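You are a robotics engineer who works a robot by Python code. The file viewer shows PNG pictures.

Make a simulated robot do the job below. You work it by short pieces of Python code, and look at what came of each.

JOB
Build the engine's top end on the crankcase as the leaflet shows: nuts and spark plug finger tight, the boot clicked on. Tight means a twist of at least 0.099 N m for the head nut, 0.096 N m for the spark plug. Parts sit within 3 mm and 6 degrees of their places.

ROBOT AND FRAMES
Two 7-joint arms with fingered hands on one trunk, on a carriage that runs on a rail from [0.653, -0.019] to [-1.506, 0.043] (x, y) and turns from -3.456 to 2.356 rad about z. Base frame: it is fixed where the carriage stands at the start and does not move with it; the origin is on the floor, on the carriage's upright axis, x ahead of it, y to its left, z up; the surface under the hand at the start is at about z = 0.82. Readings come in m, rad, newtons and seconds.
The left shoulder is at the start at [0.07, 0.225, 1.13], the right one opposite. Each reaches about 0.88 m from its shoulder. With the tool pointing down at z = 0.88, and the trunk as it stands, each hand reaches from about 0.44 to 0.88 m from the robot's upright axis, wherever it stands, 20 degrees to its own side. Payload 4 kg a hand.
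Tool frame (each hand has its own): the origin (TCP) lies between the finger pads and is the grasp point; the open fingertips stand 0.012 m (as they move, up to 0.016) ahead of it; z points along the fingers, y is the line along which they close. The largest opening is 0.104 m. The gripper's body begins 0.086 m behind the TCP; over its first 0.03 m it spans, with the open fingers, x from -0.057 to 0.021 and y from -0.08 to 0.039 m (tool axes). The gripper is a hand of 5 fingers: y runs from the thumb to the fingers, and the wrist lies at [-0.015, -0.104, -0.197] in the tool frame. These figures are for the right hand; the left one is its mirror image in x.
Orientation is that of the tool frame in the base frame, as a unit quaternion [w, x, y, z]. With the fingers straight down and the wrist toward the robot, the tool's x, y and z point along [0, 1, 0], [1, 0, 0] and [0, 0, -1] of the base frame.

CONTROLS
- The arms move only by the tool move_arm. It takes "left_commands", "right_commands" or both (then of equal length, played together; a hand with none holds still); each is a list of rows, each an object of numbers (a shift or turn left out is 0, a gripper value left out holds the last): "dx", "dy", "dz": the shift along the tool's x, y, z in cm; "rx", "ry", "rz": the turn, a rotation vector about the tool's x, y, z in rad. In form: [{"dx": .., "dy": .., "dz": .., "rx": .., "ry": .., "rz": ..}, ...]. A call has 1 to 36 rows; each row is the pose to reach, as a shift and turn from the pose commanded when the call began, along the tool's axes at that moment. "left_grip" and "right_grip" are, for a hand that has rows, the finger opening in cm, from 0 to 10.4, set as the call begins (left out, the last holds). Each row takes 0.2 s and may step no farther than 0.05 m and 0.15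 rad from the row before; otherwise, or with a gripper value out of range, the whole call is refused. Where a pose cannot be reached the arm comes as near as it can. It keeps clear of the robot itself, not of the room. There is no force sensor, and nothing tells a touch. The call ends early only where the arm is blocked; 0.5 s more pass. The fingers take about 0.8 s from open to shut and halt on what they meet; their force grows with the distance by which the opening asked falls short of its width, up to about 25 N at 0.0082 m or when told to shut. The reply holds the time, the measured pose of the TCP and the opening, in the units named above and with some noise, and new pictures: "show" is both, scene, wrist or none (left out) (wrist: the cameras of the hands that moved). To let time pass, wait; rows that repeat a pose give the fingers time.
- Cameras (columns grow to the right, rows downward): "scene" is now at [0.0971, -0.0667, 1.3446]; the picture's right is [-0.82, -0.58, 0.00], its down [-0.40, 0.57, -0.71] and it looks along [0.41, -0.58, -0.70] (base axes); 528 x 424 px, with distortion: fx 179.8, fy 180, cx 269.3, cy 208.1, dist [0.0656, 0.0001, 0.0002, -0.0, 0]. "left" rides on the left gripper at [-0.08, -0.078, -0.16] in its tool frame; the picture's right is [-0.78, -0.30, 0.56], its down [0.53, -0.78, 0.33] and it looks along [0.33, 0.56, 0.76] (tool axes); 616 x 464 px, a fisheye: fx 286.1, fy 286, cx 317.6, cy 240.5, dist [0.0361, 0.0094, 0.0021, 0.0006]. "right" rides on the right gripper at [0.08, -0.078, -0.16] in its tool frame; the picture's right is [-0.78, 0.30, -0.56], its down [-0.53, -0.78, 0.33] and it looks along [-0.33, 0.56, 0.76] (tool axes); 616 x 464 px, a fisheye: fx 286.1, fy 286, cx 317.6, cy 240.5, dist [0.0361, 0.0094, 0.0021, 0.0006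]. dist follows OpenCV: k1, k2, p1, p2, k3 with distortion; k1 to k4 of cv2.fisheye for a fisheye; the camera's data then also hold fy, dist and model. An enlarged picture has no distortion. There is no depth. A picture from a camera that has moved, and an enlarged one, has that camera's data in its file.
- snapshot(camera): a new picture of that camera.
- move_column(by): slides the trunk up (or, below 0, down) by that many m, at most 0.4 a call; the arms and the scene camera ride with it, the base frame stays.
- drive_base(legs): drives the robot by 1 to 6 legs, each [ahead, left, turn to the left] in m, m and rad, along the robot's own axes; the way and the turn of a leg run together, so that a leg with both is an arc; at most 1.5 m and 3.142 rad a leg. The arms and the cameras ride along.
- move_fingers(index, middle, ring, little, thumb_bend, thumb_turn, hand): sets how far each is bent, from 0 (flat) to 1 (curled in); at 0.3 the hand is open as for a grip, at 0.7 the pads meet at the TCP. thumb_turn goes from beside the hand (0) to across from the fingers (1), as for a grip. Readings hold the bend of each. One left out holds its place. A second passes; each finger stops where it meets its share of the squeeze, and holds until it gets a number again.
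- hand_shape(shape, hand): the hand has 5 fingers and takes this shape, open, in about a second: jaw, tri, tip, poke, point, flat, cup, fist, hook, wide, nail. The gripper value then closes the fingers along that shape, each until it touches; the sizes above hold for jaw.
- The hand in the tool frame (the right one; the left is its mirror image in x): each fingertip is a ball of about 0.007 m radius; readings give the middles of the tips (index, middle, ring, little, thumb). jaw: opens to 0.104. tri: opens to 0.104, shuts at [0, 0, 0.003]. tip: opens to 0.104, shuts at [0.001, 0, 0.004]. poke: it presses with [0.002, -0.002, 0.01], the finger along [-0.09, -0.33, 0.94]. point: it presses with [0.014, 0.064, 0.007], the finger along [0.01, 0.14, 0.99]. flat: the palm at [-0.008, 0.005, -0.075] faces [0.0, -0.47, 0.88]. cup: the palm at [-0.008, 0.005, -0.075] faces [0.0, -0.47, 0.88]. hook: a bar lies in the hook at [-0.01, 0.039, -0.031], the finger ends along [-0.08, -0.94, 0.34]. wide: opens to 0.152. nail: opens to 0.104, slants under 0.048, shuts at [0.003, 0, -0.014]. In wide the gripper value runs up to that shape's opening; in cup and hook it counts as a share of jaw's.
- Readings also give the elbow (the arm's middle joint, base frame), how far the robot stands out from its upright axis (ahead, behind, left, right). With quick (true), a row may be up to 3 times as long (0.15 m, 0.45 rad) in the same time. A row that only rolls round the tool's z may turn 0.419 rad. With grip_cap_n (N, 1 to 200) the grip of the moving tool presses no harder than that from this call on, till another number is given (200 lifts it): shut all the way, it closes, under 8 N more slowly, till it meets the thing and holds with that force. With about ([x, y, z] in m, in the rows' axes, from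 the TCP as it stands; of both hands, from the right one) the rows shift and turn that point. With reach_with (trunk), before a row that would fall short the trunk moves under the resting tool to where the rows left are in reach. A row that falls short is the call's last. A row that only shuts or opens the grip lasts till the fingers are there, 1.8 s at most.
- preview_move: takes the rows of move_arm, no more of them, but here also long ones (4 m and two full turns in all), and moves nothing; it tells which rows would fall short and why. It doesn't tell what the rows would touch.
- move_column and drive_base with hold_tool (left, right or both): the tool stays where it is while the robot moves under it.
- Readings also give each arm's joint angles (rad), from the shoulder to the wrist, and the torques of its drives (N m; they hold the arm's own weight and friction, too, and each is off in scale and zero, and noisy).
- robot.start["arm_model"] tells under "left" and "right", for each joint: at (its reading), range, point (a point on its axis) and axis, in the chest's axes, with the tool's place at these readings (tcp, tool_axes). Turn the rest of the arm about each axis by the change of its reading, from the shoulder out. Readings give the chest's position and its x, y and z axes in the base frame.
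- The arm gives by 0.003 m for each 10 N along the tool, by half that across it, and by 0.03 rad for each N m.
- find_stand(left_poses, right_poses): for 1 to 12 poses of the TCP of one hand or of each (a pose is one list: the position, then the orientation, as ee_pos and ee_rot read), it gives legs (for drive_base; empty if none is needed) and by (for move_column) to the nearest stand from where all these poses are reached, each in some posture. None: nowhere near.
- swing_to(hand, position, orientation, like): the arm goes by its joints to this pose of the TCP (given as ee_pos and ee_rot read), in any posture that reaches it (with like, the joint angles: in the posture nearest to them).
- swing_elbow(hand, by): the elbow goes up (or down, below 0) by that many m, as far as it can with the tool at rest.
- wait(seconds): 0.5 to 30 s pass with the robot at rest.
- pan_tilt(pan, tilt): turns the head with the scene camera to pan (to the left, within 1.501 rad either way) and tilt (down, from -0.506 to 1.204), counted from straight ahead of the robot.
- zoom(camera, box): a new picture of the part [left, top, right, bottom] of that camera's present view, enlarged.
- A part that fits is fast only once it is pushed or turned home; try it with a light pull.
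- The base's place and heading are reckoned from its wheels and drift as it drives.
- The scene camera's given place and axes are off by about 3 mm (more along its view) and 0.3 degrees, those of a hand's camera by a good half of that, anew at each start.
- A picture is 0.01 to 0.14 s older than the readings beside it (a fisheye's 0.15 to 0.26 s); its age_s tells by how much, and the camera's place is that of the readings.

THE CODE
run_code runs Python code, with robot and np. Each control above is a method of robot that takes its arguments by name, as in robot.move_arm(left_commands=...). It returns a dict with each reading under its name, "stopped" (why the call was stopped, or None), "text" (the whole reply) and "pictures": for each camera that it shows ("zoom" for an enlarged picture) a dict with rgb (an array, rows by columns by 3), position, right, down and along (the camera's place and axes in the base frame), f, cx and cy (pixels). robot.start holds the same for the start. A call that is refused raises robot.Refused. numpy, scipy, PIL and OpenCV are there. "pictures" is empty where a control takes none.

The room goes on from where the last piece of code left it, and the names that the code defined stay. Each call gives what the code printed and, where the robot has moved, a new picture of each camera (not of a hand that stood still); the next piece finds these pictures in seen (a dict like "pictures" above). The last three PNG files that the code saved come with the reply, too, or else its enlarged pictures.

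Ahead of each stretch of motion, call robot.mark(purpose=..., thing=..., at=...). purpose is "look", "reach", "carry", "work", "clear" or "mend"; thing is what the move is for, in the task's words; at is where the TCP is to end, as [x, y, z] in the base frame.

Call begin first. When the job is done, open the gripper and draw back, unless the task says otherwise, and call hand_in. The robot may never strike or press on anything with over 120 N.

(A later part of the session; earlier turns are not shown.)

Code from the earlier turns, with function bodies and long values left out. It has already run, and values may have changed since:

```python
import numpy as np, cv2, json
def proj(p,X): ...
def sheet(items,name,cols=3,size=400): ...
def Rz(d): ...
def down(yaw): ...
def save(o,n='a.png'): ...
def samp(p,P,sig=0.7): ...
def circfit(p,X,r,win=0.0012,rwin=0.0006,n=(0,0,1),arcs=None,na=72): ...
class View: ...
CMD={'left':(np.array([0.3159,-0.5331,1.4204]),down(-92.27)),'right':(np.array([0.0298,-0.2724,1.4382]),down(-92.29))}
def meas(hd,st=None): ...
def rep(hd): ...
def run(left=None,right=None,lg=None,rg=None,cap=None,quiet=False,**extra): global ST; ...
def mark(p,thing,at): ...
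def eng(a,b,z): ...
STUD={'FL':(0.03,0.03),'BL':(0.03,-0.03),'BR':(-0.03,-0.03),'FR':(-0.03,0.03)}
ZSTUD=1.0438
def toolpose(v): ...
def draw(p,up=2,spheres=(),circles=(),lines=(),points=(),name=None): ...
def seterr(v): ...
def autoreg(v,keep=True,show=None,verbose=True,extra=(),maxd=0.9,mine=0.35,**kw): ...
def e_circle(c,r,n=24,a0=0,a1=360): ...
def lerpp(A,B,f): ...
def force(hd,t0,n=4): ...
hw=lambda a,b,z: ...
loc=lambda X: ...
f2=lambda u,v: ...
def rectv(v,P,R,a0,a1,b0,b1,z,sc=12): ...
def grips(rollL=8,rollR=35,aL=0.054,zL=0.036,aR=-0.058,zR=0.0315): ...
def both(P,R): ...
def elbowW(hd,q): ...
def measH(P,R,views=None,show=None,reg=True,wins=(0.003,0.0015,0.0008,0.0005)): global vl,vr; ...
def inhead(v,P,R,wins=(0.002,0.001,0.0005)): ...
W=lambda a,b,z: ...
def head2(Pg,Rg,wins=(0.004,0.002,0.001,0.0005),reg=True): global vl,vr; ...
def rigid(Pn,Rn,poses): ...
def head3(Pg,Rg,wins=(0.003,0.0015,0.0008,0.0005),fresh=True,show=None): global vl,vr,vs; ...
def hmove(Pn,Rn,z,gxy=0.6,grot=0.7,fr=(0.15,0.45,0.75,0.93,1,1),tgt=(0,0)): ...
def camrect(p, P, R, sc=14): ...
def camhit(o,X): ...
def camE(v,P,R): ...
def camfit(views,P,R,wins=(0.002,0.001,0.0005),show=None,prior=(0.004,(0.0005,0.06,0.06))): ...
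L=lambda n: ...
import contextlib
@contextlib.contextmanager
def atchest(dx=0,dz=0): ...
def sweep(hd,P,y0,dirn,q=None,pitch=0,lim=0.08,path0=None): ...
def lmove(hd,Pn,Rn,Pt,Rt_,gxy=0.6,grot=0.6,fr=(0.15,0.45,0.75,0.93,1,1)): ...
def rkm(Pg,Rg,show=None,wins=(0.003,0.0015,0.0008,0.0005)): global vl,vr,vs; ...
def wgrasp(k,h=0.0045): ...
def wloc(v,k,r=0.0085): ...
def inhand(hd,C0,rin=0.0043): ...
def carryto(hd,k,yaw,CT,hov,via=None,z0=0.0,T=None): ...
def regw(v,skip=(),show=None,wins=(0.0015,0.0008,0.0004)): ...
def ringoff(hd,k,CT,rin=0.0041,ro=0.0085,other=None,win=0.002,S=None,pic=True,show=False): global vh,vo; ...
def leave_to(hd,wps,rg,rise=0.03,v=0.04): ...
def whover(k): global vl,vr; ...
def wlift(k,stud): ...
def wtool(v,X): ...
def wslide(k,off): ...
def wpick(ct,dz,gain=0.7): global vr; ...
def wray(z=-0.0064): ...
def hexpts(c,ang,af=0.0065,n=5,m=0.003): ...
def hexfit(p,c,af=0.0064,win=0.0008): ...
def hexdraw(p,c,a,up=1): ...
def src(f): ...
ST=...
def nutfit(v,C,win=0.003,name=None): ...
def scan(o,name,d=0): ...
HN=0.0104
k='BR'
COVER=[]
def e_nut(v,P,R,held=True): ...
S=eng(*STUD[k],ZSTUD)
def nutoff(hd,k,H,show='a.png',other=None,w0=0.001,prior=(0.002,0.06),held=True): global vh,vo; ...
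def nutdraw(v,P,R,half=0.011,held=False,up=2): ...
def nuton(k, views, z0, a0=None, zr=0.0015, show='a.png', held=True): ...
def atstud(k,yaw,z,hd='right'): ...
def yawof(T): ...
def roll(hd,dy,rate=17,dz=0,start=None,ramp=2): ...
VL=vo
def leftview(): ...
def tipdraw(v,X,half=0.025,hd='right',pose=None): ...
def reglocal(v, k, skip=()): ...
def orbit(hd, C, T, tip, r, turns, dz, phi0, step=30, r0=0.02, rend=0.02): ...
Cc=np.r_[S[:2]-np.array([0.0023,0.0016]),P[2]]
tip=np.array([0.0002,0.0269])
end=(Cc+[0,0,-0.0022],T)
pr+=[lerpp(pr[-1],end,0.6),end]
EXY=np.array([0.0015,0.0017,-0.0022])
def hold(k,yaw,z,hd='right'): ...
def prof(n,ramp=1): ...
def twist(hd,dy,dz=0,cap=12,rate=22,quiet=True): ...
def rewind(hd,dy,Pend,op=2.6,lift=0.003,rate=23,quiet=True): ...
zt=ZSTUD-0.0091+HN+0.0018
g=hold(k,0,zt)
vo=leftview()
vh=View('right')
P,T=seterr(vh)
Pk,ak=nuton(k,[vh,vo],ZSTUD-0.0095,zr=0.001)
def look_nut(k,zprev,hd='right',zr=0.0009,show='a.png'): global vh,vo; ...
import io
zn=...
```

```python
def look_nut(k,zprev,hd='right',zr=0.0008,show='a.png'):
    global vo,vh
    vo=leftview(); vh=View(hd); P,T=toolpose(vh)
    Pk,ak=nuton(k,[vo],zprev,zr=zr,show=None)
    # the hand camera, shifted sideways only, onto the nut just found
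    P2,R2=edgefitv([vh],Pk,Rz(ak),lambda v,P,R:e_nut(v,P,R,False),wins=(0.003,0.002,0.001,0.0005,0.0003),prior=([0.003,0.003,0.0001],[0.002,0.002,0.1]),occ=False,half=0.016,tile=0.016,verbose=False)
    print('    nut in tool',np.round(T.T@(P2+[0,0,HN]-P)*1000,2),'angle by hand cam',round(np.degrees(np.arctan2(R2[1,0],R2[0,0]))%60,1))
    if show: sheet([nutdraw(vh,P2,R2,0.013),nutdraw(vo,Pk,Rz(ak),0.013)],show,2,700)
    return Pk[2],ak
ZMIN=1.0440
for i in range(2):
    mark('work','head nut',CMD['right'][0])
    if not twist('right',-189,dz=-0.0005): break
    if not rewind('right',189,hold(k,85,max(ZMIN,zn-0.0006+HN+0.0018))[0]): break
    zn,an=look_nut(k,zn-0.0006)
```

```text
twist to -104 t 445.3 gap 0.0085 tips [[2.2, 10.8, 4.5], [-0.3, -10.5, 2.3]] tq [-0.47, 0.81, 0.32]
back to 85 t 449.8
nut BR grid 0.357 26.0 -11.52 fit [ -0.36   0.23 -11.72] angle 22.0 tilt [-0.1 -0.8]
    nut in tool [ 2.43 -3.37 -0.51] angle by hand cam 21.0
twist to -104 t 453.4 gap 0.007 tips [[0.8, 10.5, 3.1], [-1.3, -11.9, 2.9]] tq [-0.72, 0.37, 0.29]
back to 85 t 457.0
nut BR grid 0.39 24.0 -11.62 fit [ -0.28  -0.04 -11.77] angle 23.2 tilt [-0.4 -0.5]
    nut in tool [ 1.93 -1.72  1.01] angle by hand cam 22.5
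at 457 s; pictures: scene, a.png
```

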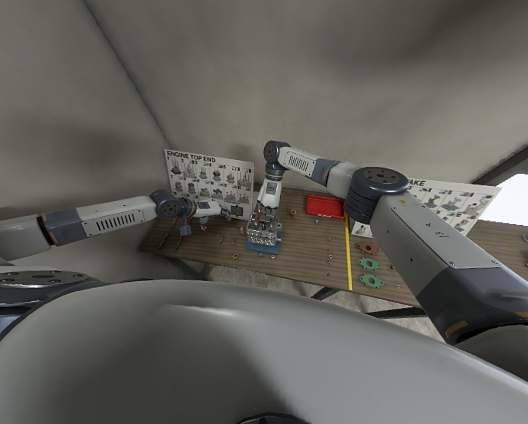

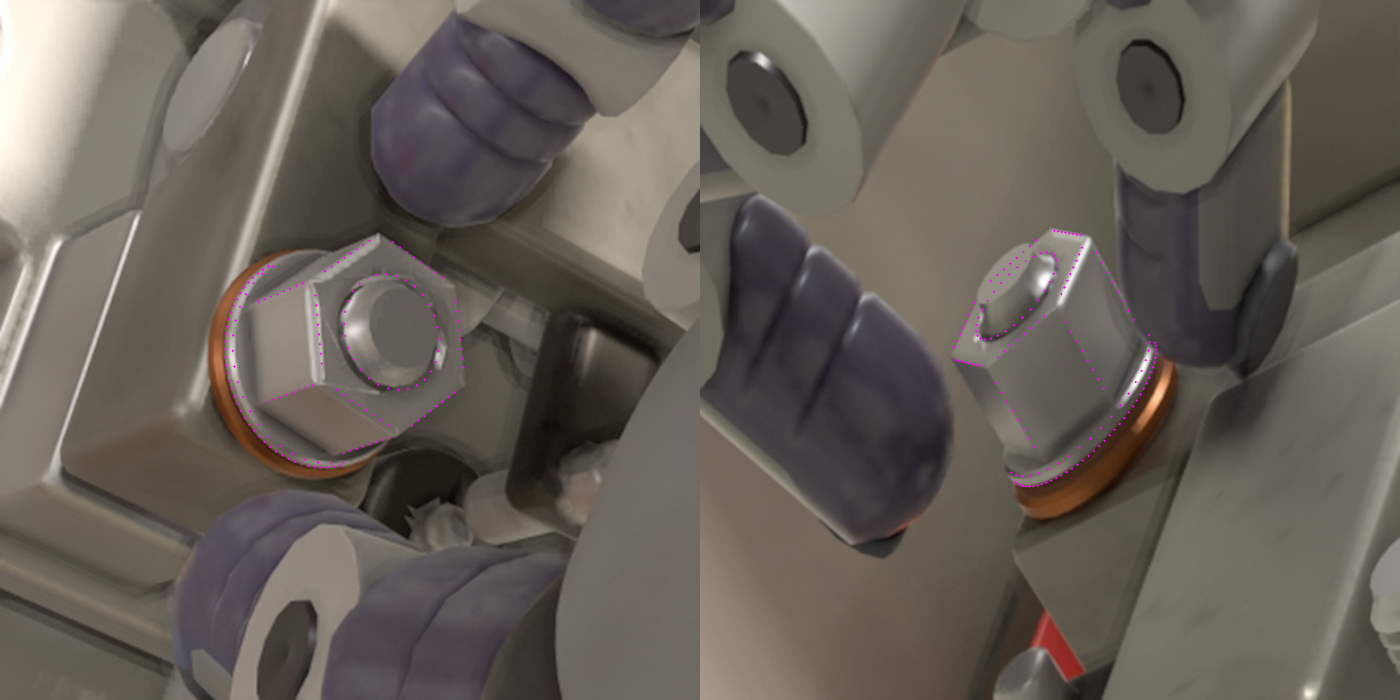

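```python
vo=View('left'); regw(vo,skip=[k]); print(np.round((vo.o-VL.o)*1000,2))
Pk,ak=nuton(k,[vo],ZSTUD-0.0122,zr=0.001,show=None)
def sideview(v,k,z0=-0.017,z1=0.003,w=0.012,sc=40,S0=None,r=0):
    # picture resampled on the upright plane through the stud that faces the camera
    S0=eng(*STUD[k],ZSTUD) if S0 is None else S0; d=v.o-S0; d[2]=0; d/=np.linalg.norm(d); ex=np.array([-d[1],d[0],0]); p=v.look(S0+[0,0,(z0+z1)/2],max(w,(z1-z0)/2)*1.2)
    A,B=np.meshgrid(np.arange(-w,w,0.001/sc),np.arange(z1,z0,-0.001/sc)); X=S0+r*d+A[...,None]*ex+B[...,None]*np.array([0,0,1.])
    uv=proj(p,X.reshape(-1,3)).astype(np.float32).reshape(*A.shape,2); im=cv2.remap(p['rgb'],uv[...,0],uv[...,1],cv2.INTER_CUBIC); im=np.clip((im/255.)**0.7*255,0,255).astype(np.uint8)
    for z in range(int(np.ceil(z0*1000)),int(z1*1000)+1):
        y=int((z1*1000-z)*sc); cv2.line(im,(0,y),(25,y),(255,255,0),1); cv2.line(im,(im.shape[1]//2-6,y),(im.shape[1]//2+6,y),(0,255,255),1); cv2.putText(im,str(z),(28,y+4),0,.45,(255,255,0),1)
    return im
save(sideview(vo,k,r=0.008),'a.png')
print(ST['right_fingertips'],ST['chest position'])
```

```text
left regw ['scF', 'hold', 'N1', 'N4'] shift at studs [-0.09 -0.37  0.29]
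[ 0.84  0.27 -0.36]
nut BR grid 0.389 22.0 -12.1 fit [ -0.16  -0.13 -12.27] angle 23.3 tilt [-0.3 -0.5]
[[-0.0008, 0.0213, 0.0036], [-0.0088, -0.0026, -0.0467], [-0.0251, -0.0067, -0.0547], [-0.0362, -0.008, -0.0616], [0.0005, -0.0212, 0.0026]] [0.401, -0.0112, 1.4391]
at 457 s; pictures: a.png
```

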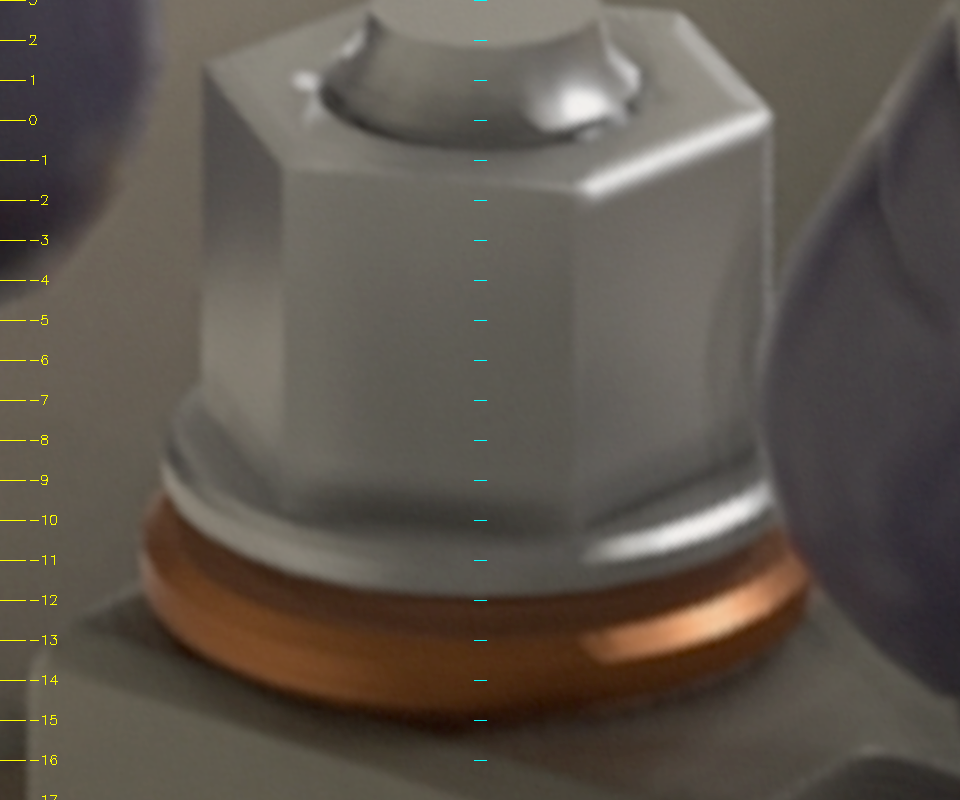

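```python
def leftview(skip=None):
    v=View('left')
    with contextlib.redirect_stdout(io.StringIO()): regw(v,skip=COVER+[k])
    return v
mark('work','head nut',CMD['right'][0])
twist('right',-189,dz=-0.0002,cap=18)
vo=leftview(); vh=View('right'); P,T=toolpose(vh)
sheet([draw(vh.look(P+T@[0,0,0.004],0.02),1),sideview(vo,k,z0=-0.018,z1=0.012,w=0.015,r=0.008,sc=27)],'a.png',2,800)
```

```text
twist to -104 t 460.7 gap 0.0078 tips [[1.5, 10.3, 2.3], [-0.7, -10.7, 2.4]] tq [-0.75, 0.17, 0.16]
at 461 s; pictures: scene, right, a.png
```

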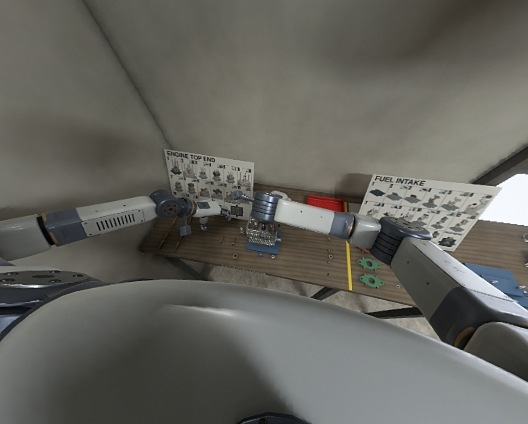

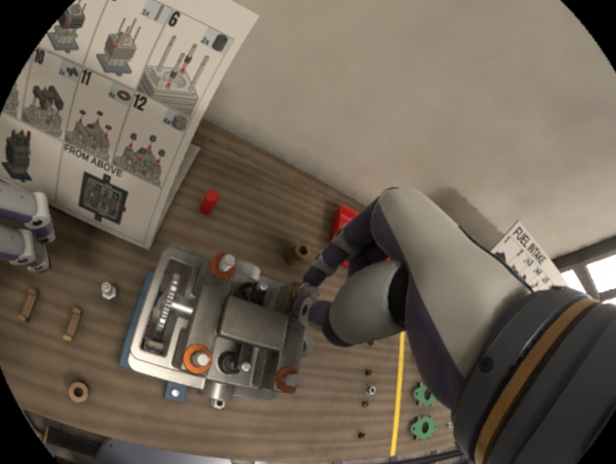

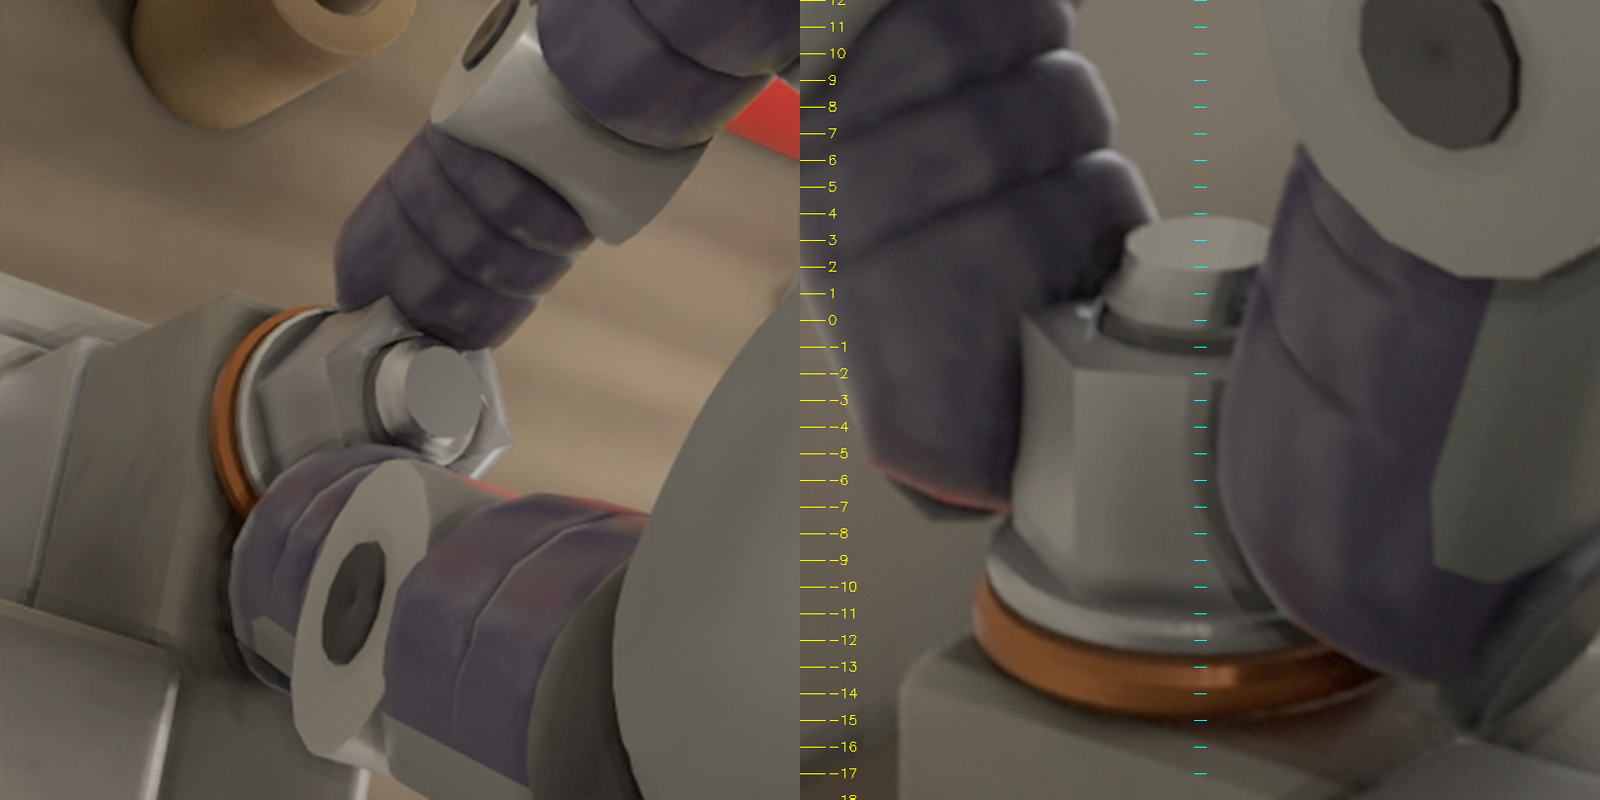

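```python
def heldang(k,hd='right',z=None,show='a.png',a0=None):
    # the nut's angle from the hand camera and the side camera while it is held
    global vo,vh
    vo=leftview(); vh=View(hd); P,T=toolpose(vh); z=z or ZSTUD-0.0129; Pk=eng(*STUD[k],z)
    # sideways shift of the hand camera from the stud's end face
    St=eng(*STUD[k],ZSTUD); p=vh.look(St,0.012); c,r,q=circfit(p,St,0.003,win=0.003,rwin=0.0002); vh.o=vh.o-(c-St)
    p=vh.look(St,0.014); top=Pk+[0,0,HN-0.0002]; sc=[]
    for a in np.arange(0,60,1.):
        X,N=hexpts(top,a,0.00645,9,0.0032); A=samp(p,X+N*0.0002,0.8); B=samp(p,X-N*0.0002,0.8)
        pur=lambda I:(I[...,2]>I[...,1]*1.02+1); g=np.sqrt(np.linalg.norm(A-B,axis=-1)/(A.mean(-1)+B.mean(-1)+60)); g=np.where(pur(A)&pur(B),0.15,g); sc.append(g.mean())
    a=float(np.argmax(sc)); y=yawof(T); print('nut angle',a,'score',round(max(sc),2),'hand yaw',round(y,1),'nut lags by (mod 60)',round((a-y)%60,1),'stud in tool',np.round(T.T@(c-P)*1000,1))
    if show: sheet([nutdraw(vh,Pk,Rz(a),0.018),sideview(vo,k,z0=-0.018,z1=0.012,w=0.015,r=0.008,sc=27)],show,2,800)
    return a
mark('work','head nut',CMD['right'][0])
rewind('right',189,hold(k,85,ZMIN)[0])
a_=heldang(k,show=None)
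twist('right',-130,cap=25)
a_=heldang(k)
```

```text
back to 85 t 464.4
nut angle 27.0 score 0.26 hand yaw 85.2 nut lags by (mod 60) 1.8 stud in tool [2.  0.8 0.9]
twist to -45 t 467.5 gap 0.0031 tips [[2.9, -0.5, -0.1], [-5.3, 7.9, -3.8]] tq [0.2, -2.01, -0.31]
nut angle 56.0 score 0.23 hand yaw -44.8 nut lags by (mod 60) 40.8 stud in tool [-1.6 -9.9  5.6]
at 468 s; pictures: scene, right, a.png
```

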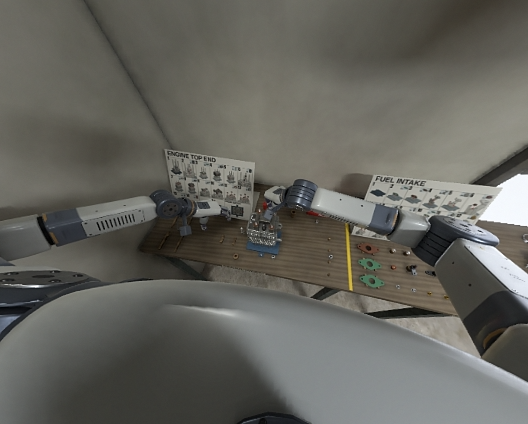

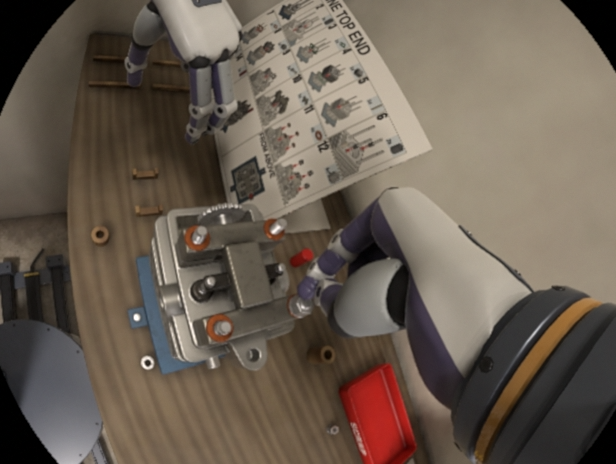

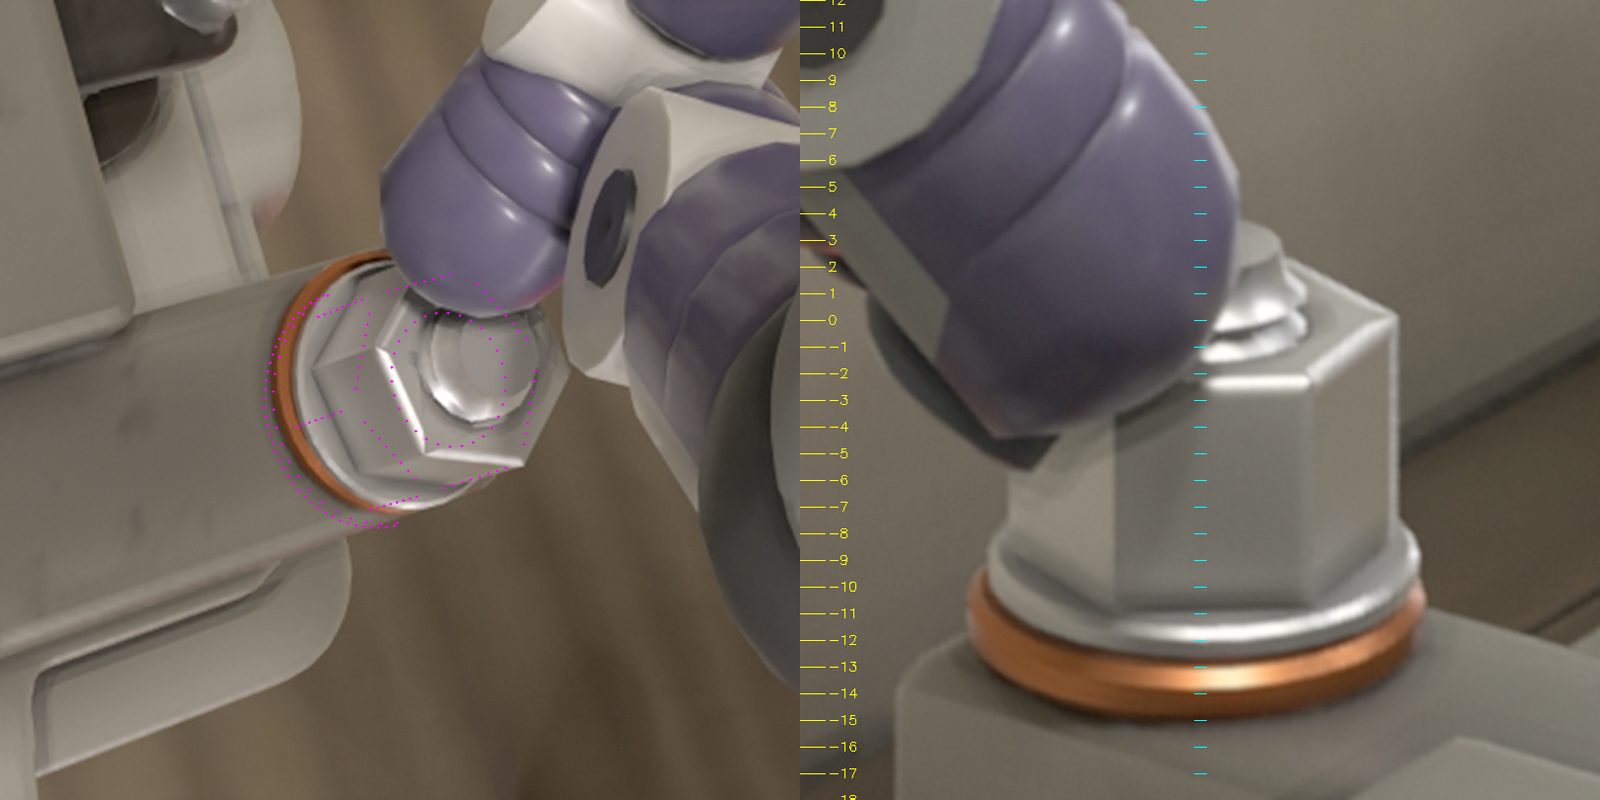

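```python
rep('right'); tqL=np.array(ST['right_joint torques']); print(tqL,ST['right_bend'])
def sideang(v,k,z=-0.0127,show=None):
    # the flats' angle from the upright edges and the top edges seen from the side
    S0=eng(*STUD[k],ZSTUD); p=v.look(S0+[0,0,z+0.005],0.013); sc=[]; A_=np.arange(0,60,0.5)
    for a in A_:
        R=Rz(a); E=[e for e in e_nut(v,S0+[0,0,z],R,False) if (e[1][2]>0.9) or (abs(e[0][2]-(HN-0.0002))<1e-5)]
        X=S0+[0,0,z]+np.array([e[0] for e in E])@R.T; Tn=np.array([e[1] for e in E])@R.T; d=X-v.o; d/=np.linalg.norm(d,axis=1)[:,None]; nn=np.cross(d,Tn); nn/=np.linalg.norm(nn,axis=1)[:,None]
        A=samp(p,X+nn*0.00018,0.8); B=samp(p,X-nn*0.00018,0.8); sc.append(np.sqrt(np.linalg.norm(A-B,axis=-1)/(A.mean(-1)+B.mean(-1)+60)).mean())
    return A_[np.argmax(sc)],max(sc)
print(sideang(vo,k))
P,T=CMD['right']
mark('mend','head nut',P)
run(right=[(P,T),(P+[0,0,0.001],T)],rg=3.0,cap=200); print(ST['right_fingertips'])
print('force in tool before opening',T.T@np.array(force('right',tqL))[:3],force('right',tqL))
zn,an=look_nut(k,ZSTUD-0.0129,zr=0.0004); print(sideang(vo,k))
```

```text
right at [ 0.4609 -0.4964  1.0493] err mm [ 8.  -2.1  3.1] rot mrad [ -4.2 -21.2   3.1] gap 0.0031 q [0.977, 0.351, -1.466, 1.749, 0.628, -0.998, 0.661] elbow [0.0649, -0.3407, 1.257] chest z 1.4384
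[12.53  5.07  1.74  1.94  0.2  -2.01 -0.31] [0.73, 1.0, 1.0, 1.0, 0.75, 1.0]
(np.float64(38.0), np.float32(0.28994313))
t 469.4
right at [ 0.4539 -0.4928  1.0449] err mm [ 1.   1.5 -2.3] rot mrad [ 0.8 -1.8  0.5] gap 0.032 q [0.974, 0.356, -1.47, 1.752, 0.628, -1.016, 0.656] elbow [0.061, -0.3394, 1.2567] chest z 1.439
  > right joints allow a turn about the tool's z of: [1.571, -3.142]
[[0.0002, 0.0215, 0.0044], [-0.0095, -0.0025, -0.0475], [-0.0249, -0.007, -0.0559], [-0.0353, -0.009, -0.062], [-0.0006, -0.0235, 0.0016]]
force in tool before opening [12.0915 -3.8891 -5.1   ] [ 5.8 11.3  5.1]
nut BR grid 0.41 34.0 -13.3 fit [ -0.11   0.01 -13.03] angle 33.1 tilt [0.9 1.1]
    nut in tool [-0.06 -1.92  3.28] angle by hand cam 33.1
(np.float64(34.0), np.float32(0.35351664))
at 469 s; pictures: scene, right, a.png
```

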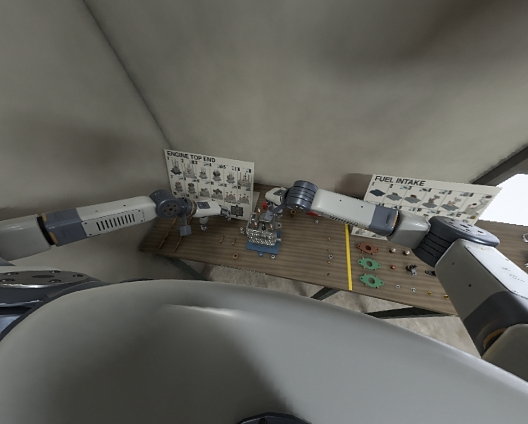

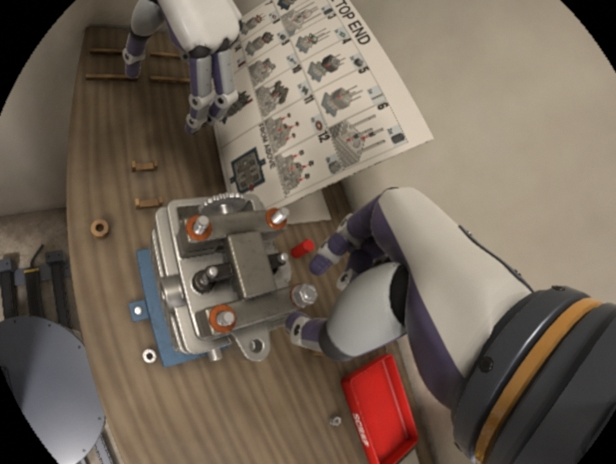

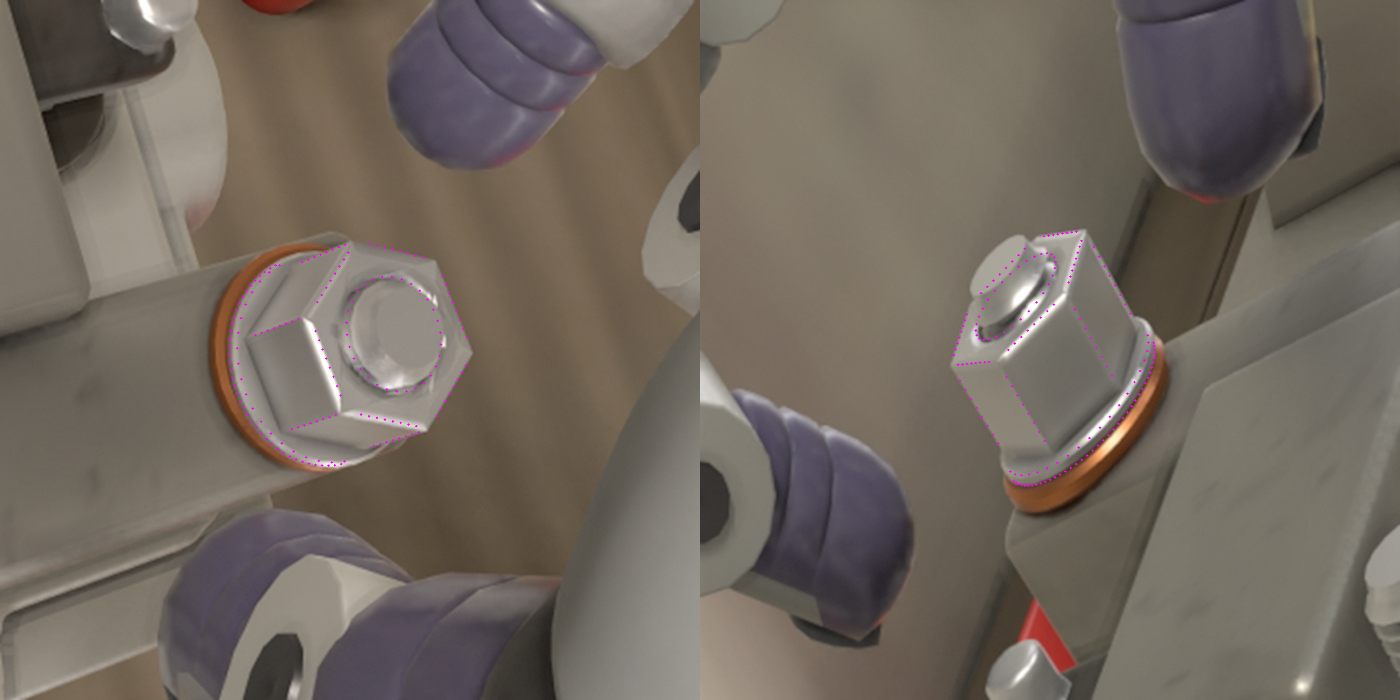

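```python
def tipsx(hd='right'):
    return np.round(np.array(ST[hd+'_fingertips'])[[0,4]]*1000,1).tolist()
def more(dy,hd='right',rate=12,**kw):
    P,T=CMD[hd]; n=max(1,int(np.ceil(abs(dy)/rate))); ok=run(**{hd:[(P,T@Rz(-dy*(i+1)/n)) for i in range(n)]},quiet=True,**kw)
    Pm,Tm=meas(hd); print('yaw',round(yawof(CMD[hd][1]),1),'t',ST['t'],'gap',ST[hd+'_finger_gap'],'tips',tipsx(hd),'hand off (tool)',np.round(Tm.T@(Pm-CMD[hd][0])*1000,1),'tq',ST[hd+'_joint torques'][4:],'bend',ST[hd+'_bend']); return ok
def heldang(k,hd='right',show='a.png'):
    global vo,vh
    vo=leftview(); vh=View(hd); P,T=toolpose(vh); Pk=eng(*STUD[k],ZSTUD-0.013); St=eng(*STUD[k],ZSTUD)
    E=e_circle(np.zeros(3),0.003,30); c=vh.o-St; ca=np.degrees(np.arctan2(c[1],c[0]))
    E+=e_circle(np.array([0,0,-0.0146]),0.0085,24,ca-45,ca+45)+e_circle(np.array([0,0,-0.0119]),0.0079,24,ca-45,ca+45)+e_circle(np.array([0,0,-0.0128]),0.008,24,ca-45,ca+45)
    p=vh.look(St-[0,0,0.005],0.018); X=St+np.array([e[0] for e in E]); Tn=np.array([e[1] for e in E]); d=X-vh.o; d/=np.linalg.norm(d,axis=1)[:,None]; nn=np.cross(d,Tn); nn/=np.linalg.norm(nn,axis=1)[:,None]
    g=np.arange(-0.004,0.00401,0.0001); D=np.stack(np.meshgrid(g,g),-1).reshape(-1,2); D=np.c_[D,0*D[:,0]]; Y=X[None]+D[:,None]
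    A=samp(p,Y+nn*0.00015,0.8); B=samp(p,Y-nn*0.00015,0.8); sc=np.sqrt(np.linalg.norm(A-B,axis=-1)/(A.mean(-1)+B.mean(-1)+60)).mean(1); sh=D[sc.argmax()]; vh.o=vh.o-sh
    a,s=sideang(vh,k,z=-0.013); a2,s2=sideang(vo,k,z=-0.013); y=yawof(T)
    print('   nut angle',a,round(float(s),2),'side',a2,round(float(s2),2),'hand leads by (mod 60)',round((a-y+20)%60-20,1),'stud in tool',np.round(T.T@(St+sh-P)*1000,1))
    if show: sheet([nutdraw(vh,Pk,Rz(a),0.018),sideview(vo,k,z0=-0.018,z1=0.012,w=0.015,r=0.008,sc=27)],show,2,800)
    return a
mark('work','head nut',CMD['right'][0])
rewind('right',80,hold(k,35,ZMIN-0.001)[0],op=2.4,lift=0.001)
heldang(k,show=None); print(tipsx())
twist('right',-25,cap=12,rate=15)
heldang(k)
```

```text
back to 35 t 471.6
   nut angle 36.0 0.37 side 15.5 0.19 hand leads by (mod 60) 0.9 stud in tool [0.6 0.1 0.9]
[[0.2, 19.0, 4.9], [-0.2, -20.8, 2.7]]
twist to 10 t 473.4 gap 0.0018 tips [[5.1, 1.8, 3.6], [-2.3, -6.7, 0.1]] tq [-1.06, -0.49, -0.43]
   nut angle 7.0 0.23 side 34.5 0.23 hand leads by (mod 60) -2.8 stud in tool [-2.8  0.7  7.3]
at 473 s; pictures: scene, right, a.png
```

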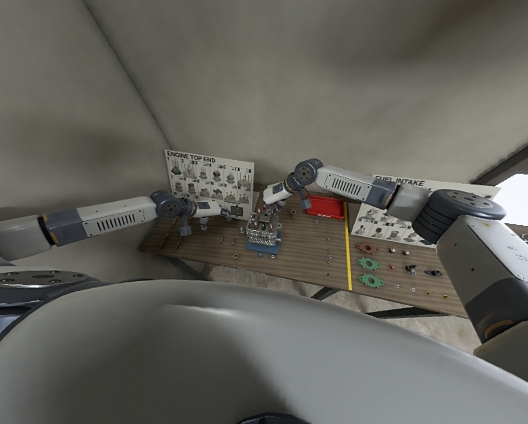

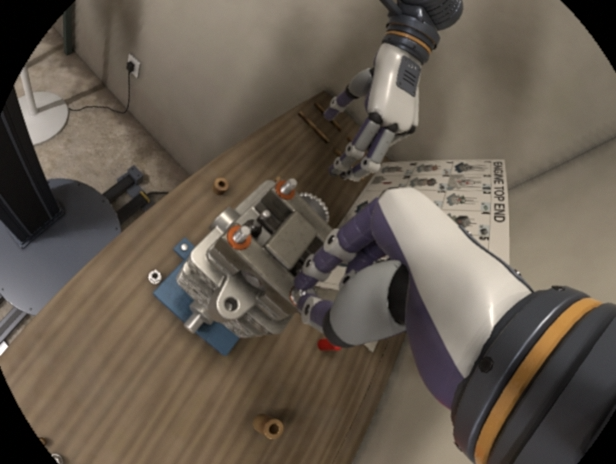

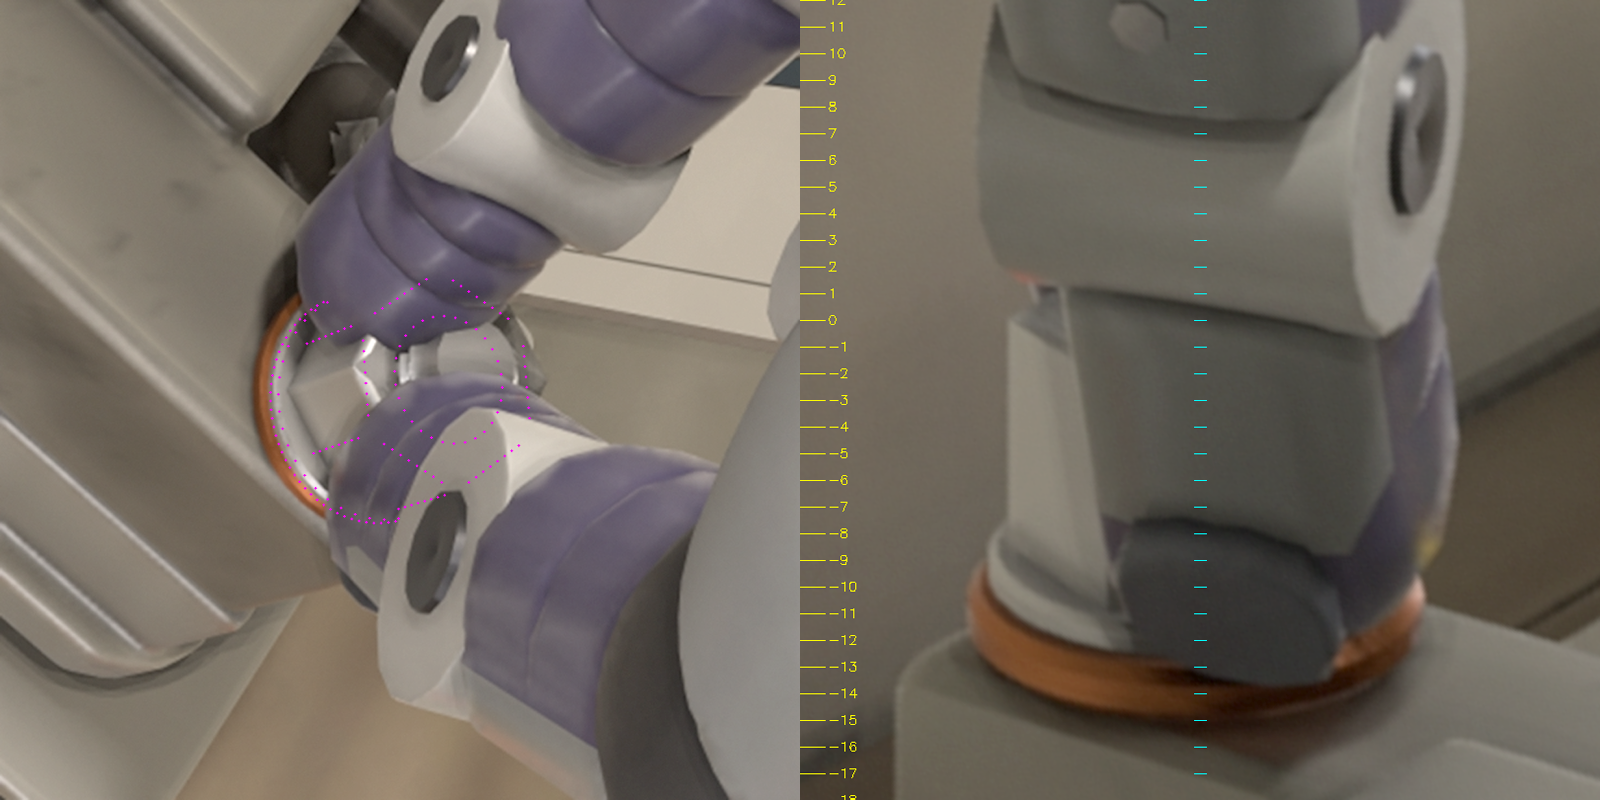

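```python
rep('right'); print(ST['right_bend'],force('right',np.array([17.0,0,0,0,0,0,0])))
vs=View('scene'); autoreg(vs,keep=False,win=.004,mine=.3); vo=leftview(); vh=View('right')
sheet([tipdraw(vo,S,0.03),tipdraw(vs,S,0.025),tipdraw(vh,S,0.03,pose=toolpose(vh))],'a.png',2,800)
```

```text
right at [ 0.4557 -0.4924  1.0514] err mm [2.8 1.9 6.2] rot mrad [-0.8 -7.2 -3.2] gap 0.0018 q [1.155, 0.297, -1.56, 1.424, 1.655, -0.908, -0.819] elbow [0.0795, -0.3718, 1.3072] chest z 1.4406
[0.71, 0.97, 1.0, 1.0, 0.68, 1.0] [ 0.5 -3.5 -2.8]
scene reg [ 0.13 -0.44 -0.38 -0.22 -0.23 -0.08] {'scF': 0.03, 'hold': 0.06, 'N1': 0.05, 'N4': 0.1}
at 473 s; pictures: a.png
```

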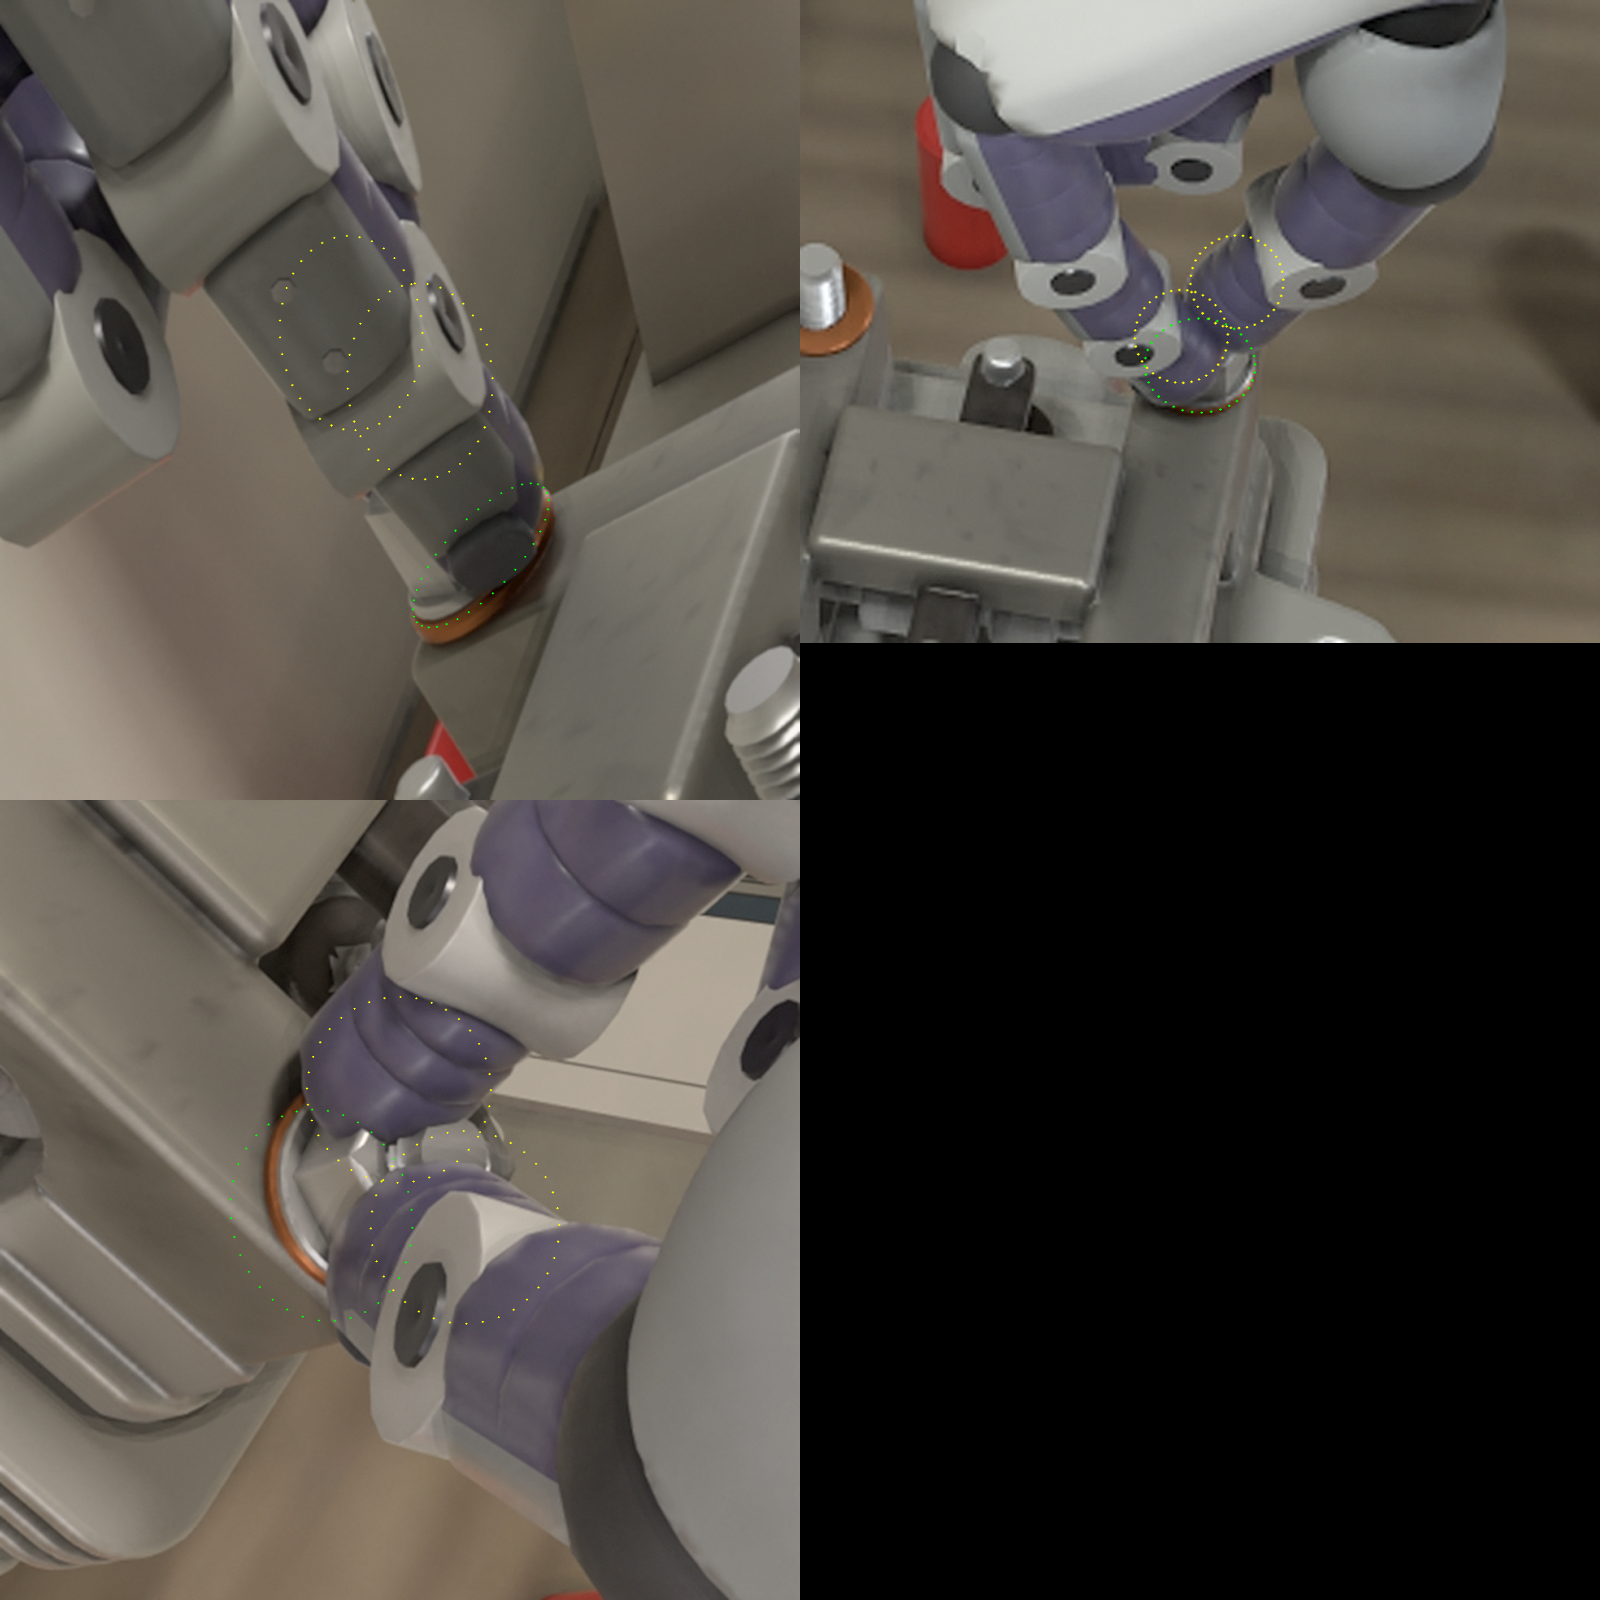

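```python
ST=robot.wait(seconds=0.5); print(ST['t']); rep('right'); print(tipsx(),ST['right_bend'],ST['right_joint torques'])
vs=View('scene'); autoreg(vs,keep=False,win=.004,mine=.3); vo=leftview(); vh=View('right')
print({k_:v for k_,v in vh.base.items() if k_!='rgb'})
sheet([tipdraw(vo,S,0.03),tipdraw(vs,S,0.025),tipdraw(vh,S,0.03,pose=toolpose(vh))],'a.png',2,800)
```

```text
473.9
right at [ 0.4578 -0.4894  1.0501] err mm [4.9 4.9 4.9] rot mrad [ 2.  -6.9 -0.4] gap 0.0008 q [1.154, 0.295, -1.56, 1.426, 1.656, -0.909, -0.819] elbow [0.0795, -0.3718, 1.3072] chest z 1.4388
[[2.3, 1.0, 2.0], [-2.5, -8.4, 1.6]] [0.71, 1.0, 1.0, 1.0, 0.68, 1.0] [15.11, 3.92, 1.57, -1.81, -1.2, -0.03, -0.52]
scene reg [ 0.12 -0.03 -0.02 -0.   -0.18 -0.06] {'scF': 0.06, 'hold': 0.05, 'N1': 0.06, 'N4': 0.04}
{'position': array([ 0.3662, -0.4245,  1.2106]), 'right': array([ 0.4225, -0.7149,  0.5573]), 'down': array([-0.6714, -0.6598, -0.3373]), 'along': array([ 0.6089, -0.2316, -0.7587]), 'f': 286.1, 'cx': 317.6, 'cy': 240.5, 'fy': 286.0, 'dist': array([0.0361, 0.0094, 0.0021, 0.0006]), 'model': 'fisheye', 'age_s': 0.225}
at 474 s; pictures: scene, a.png
```

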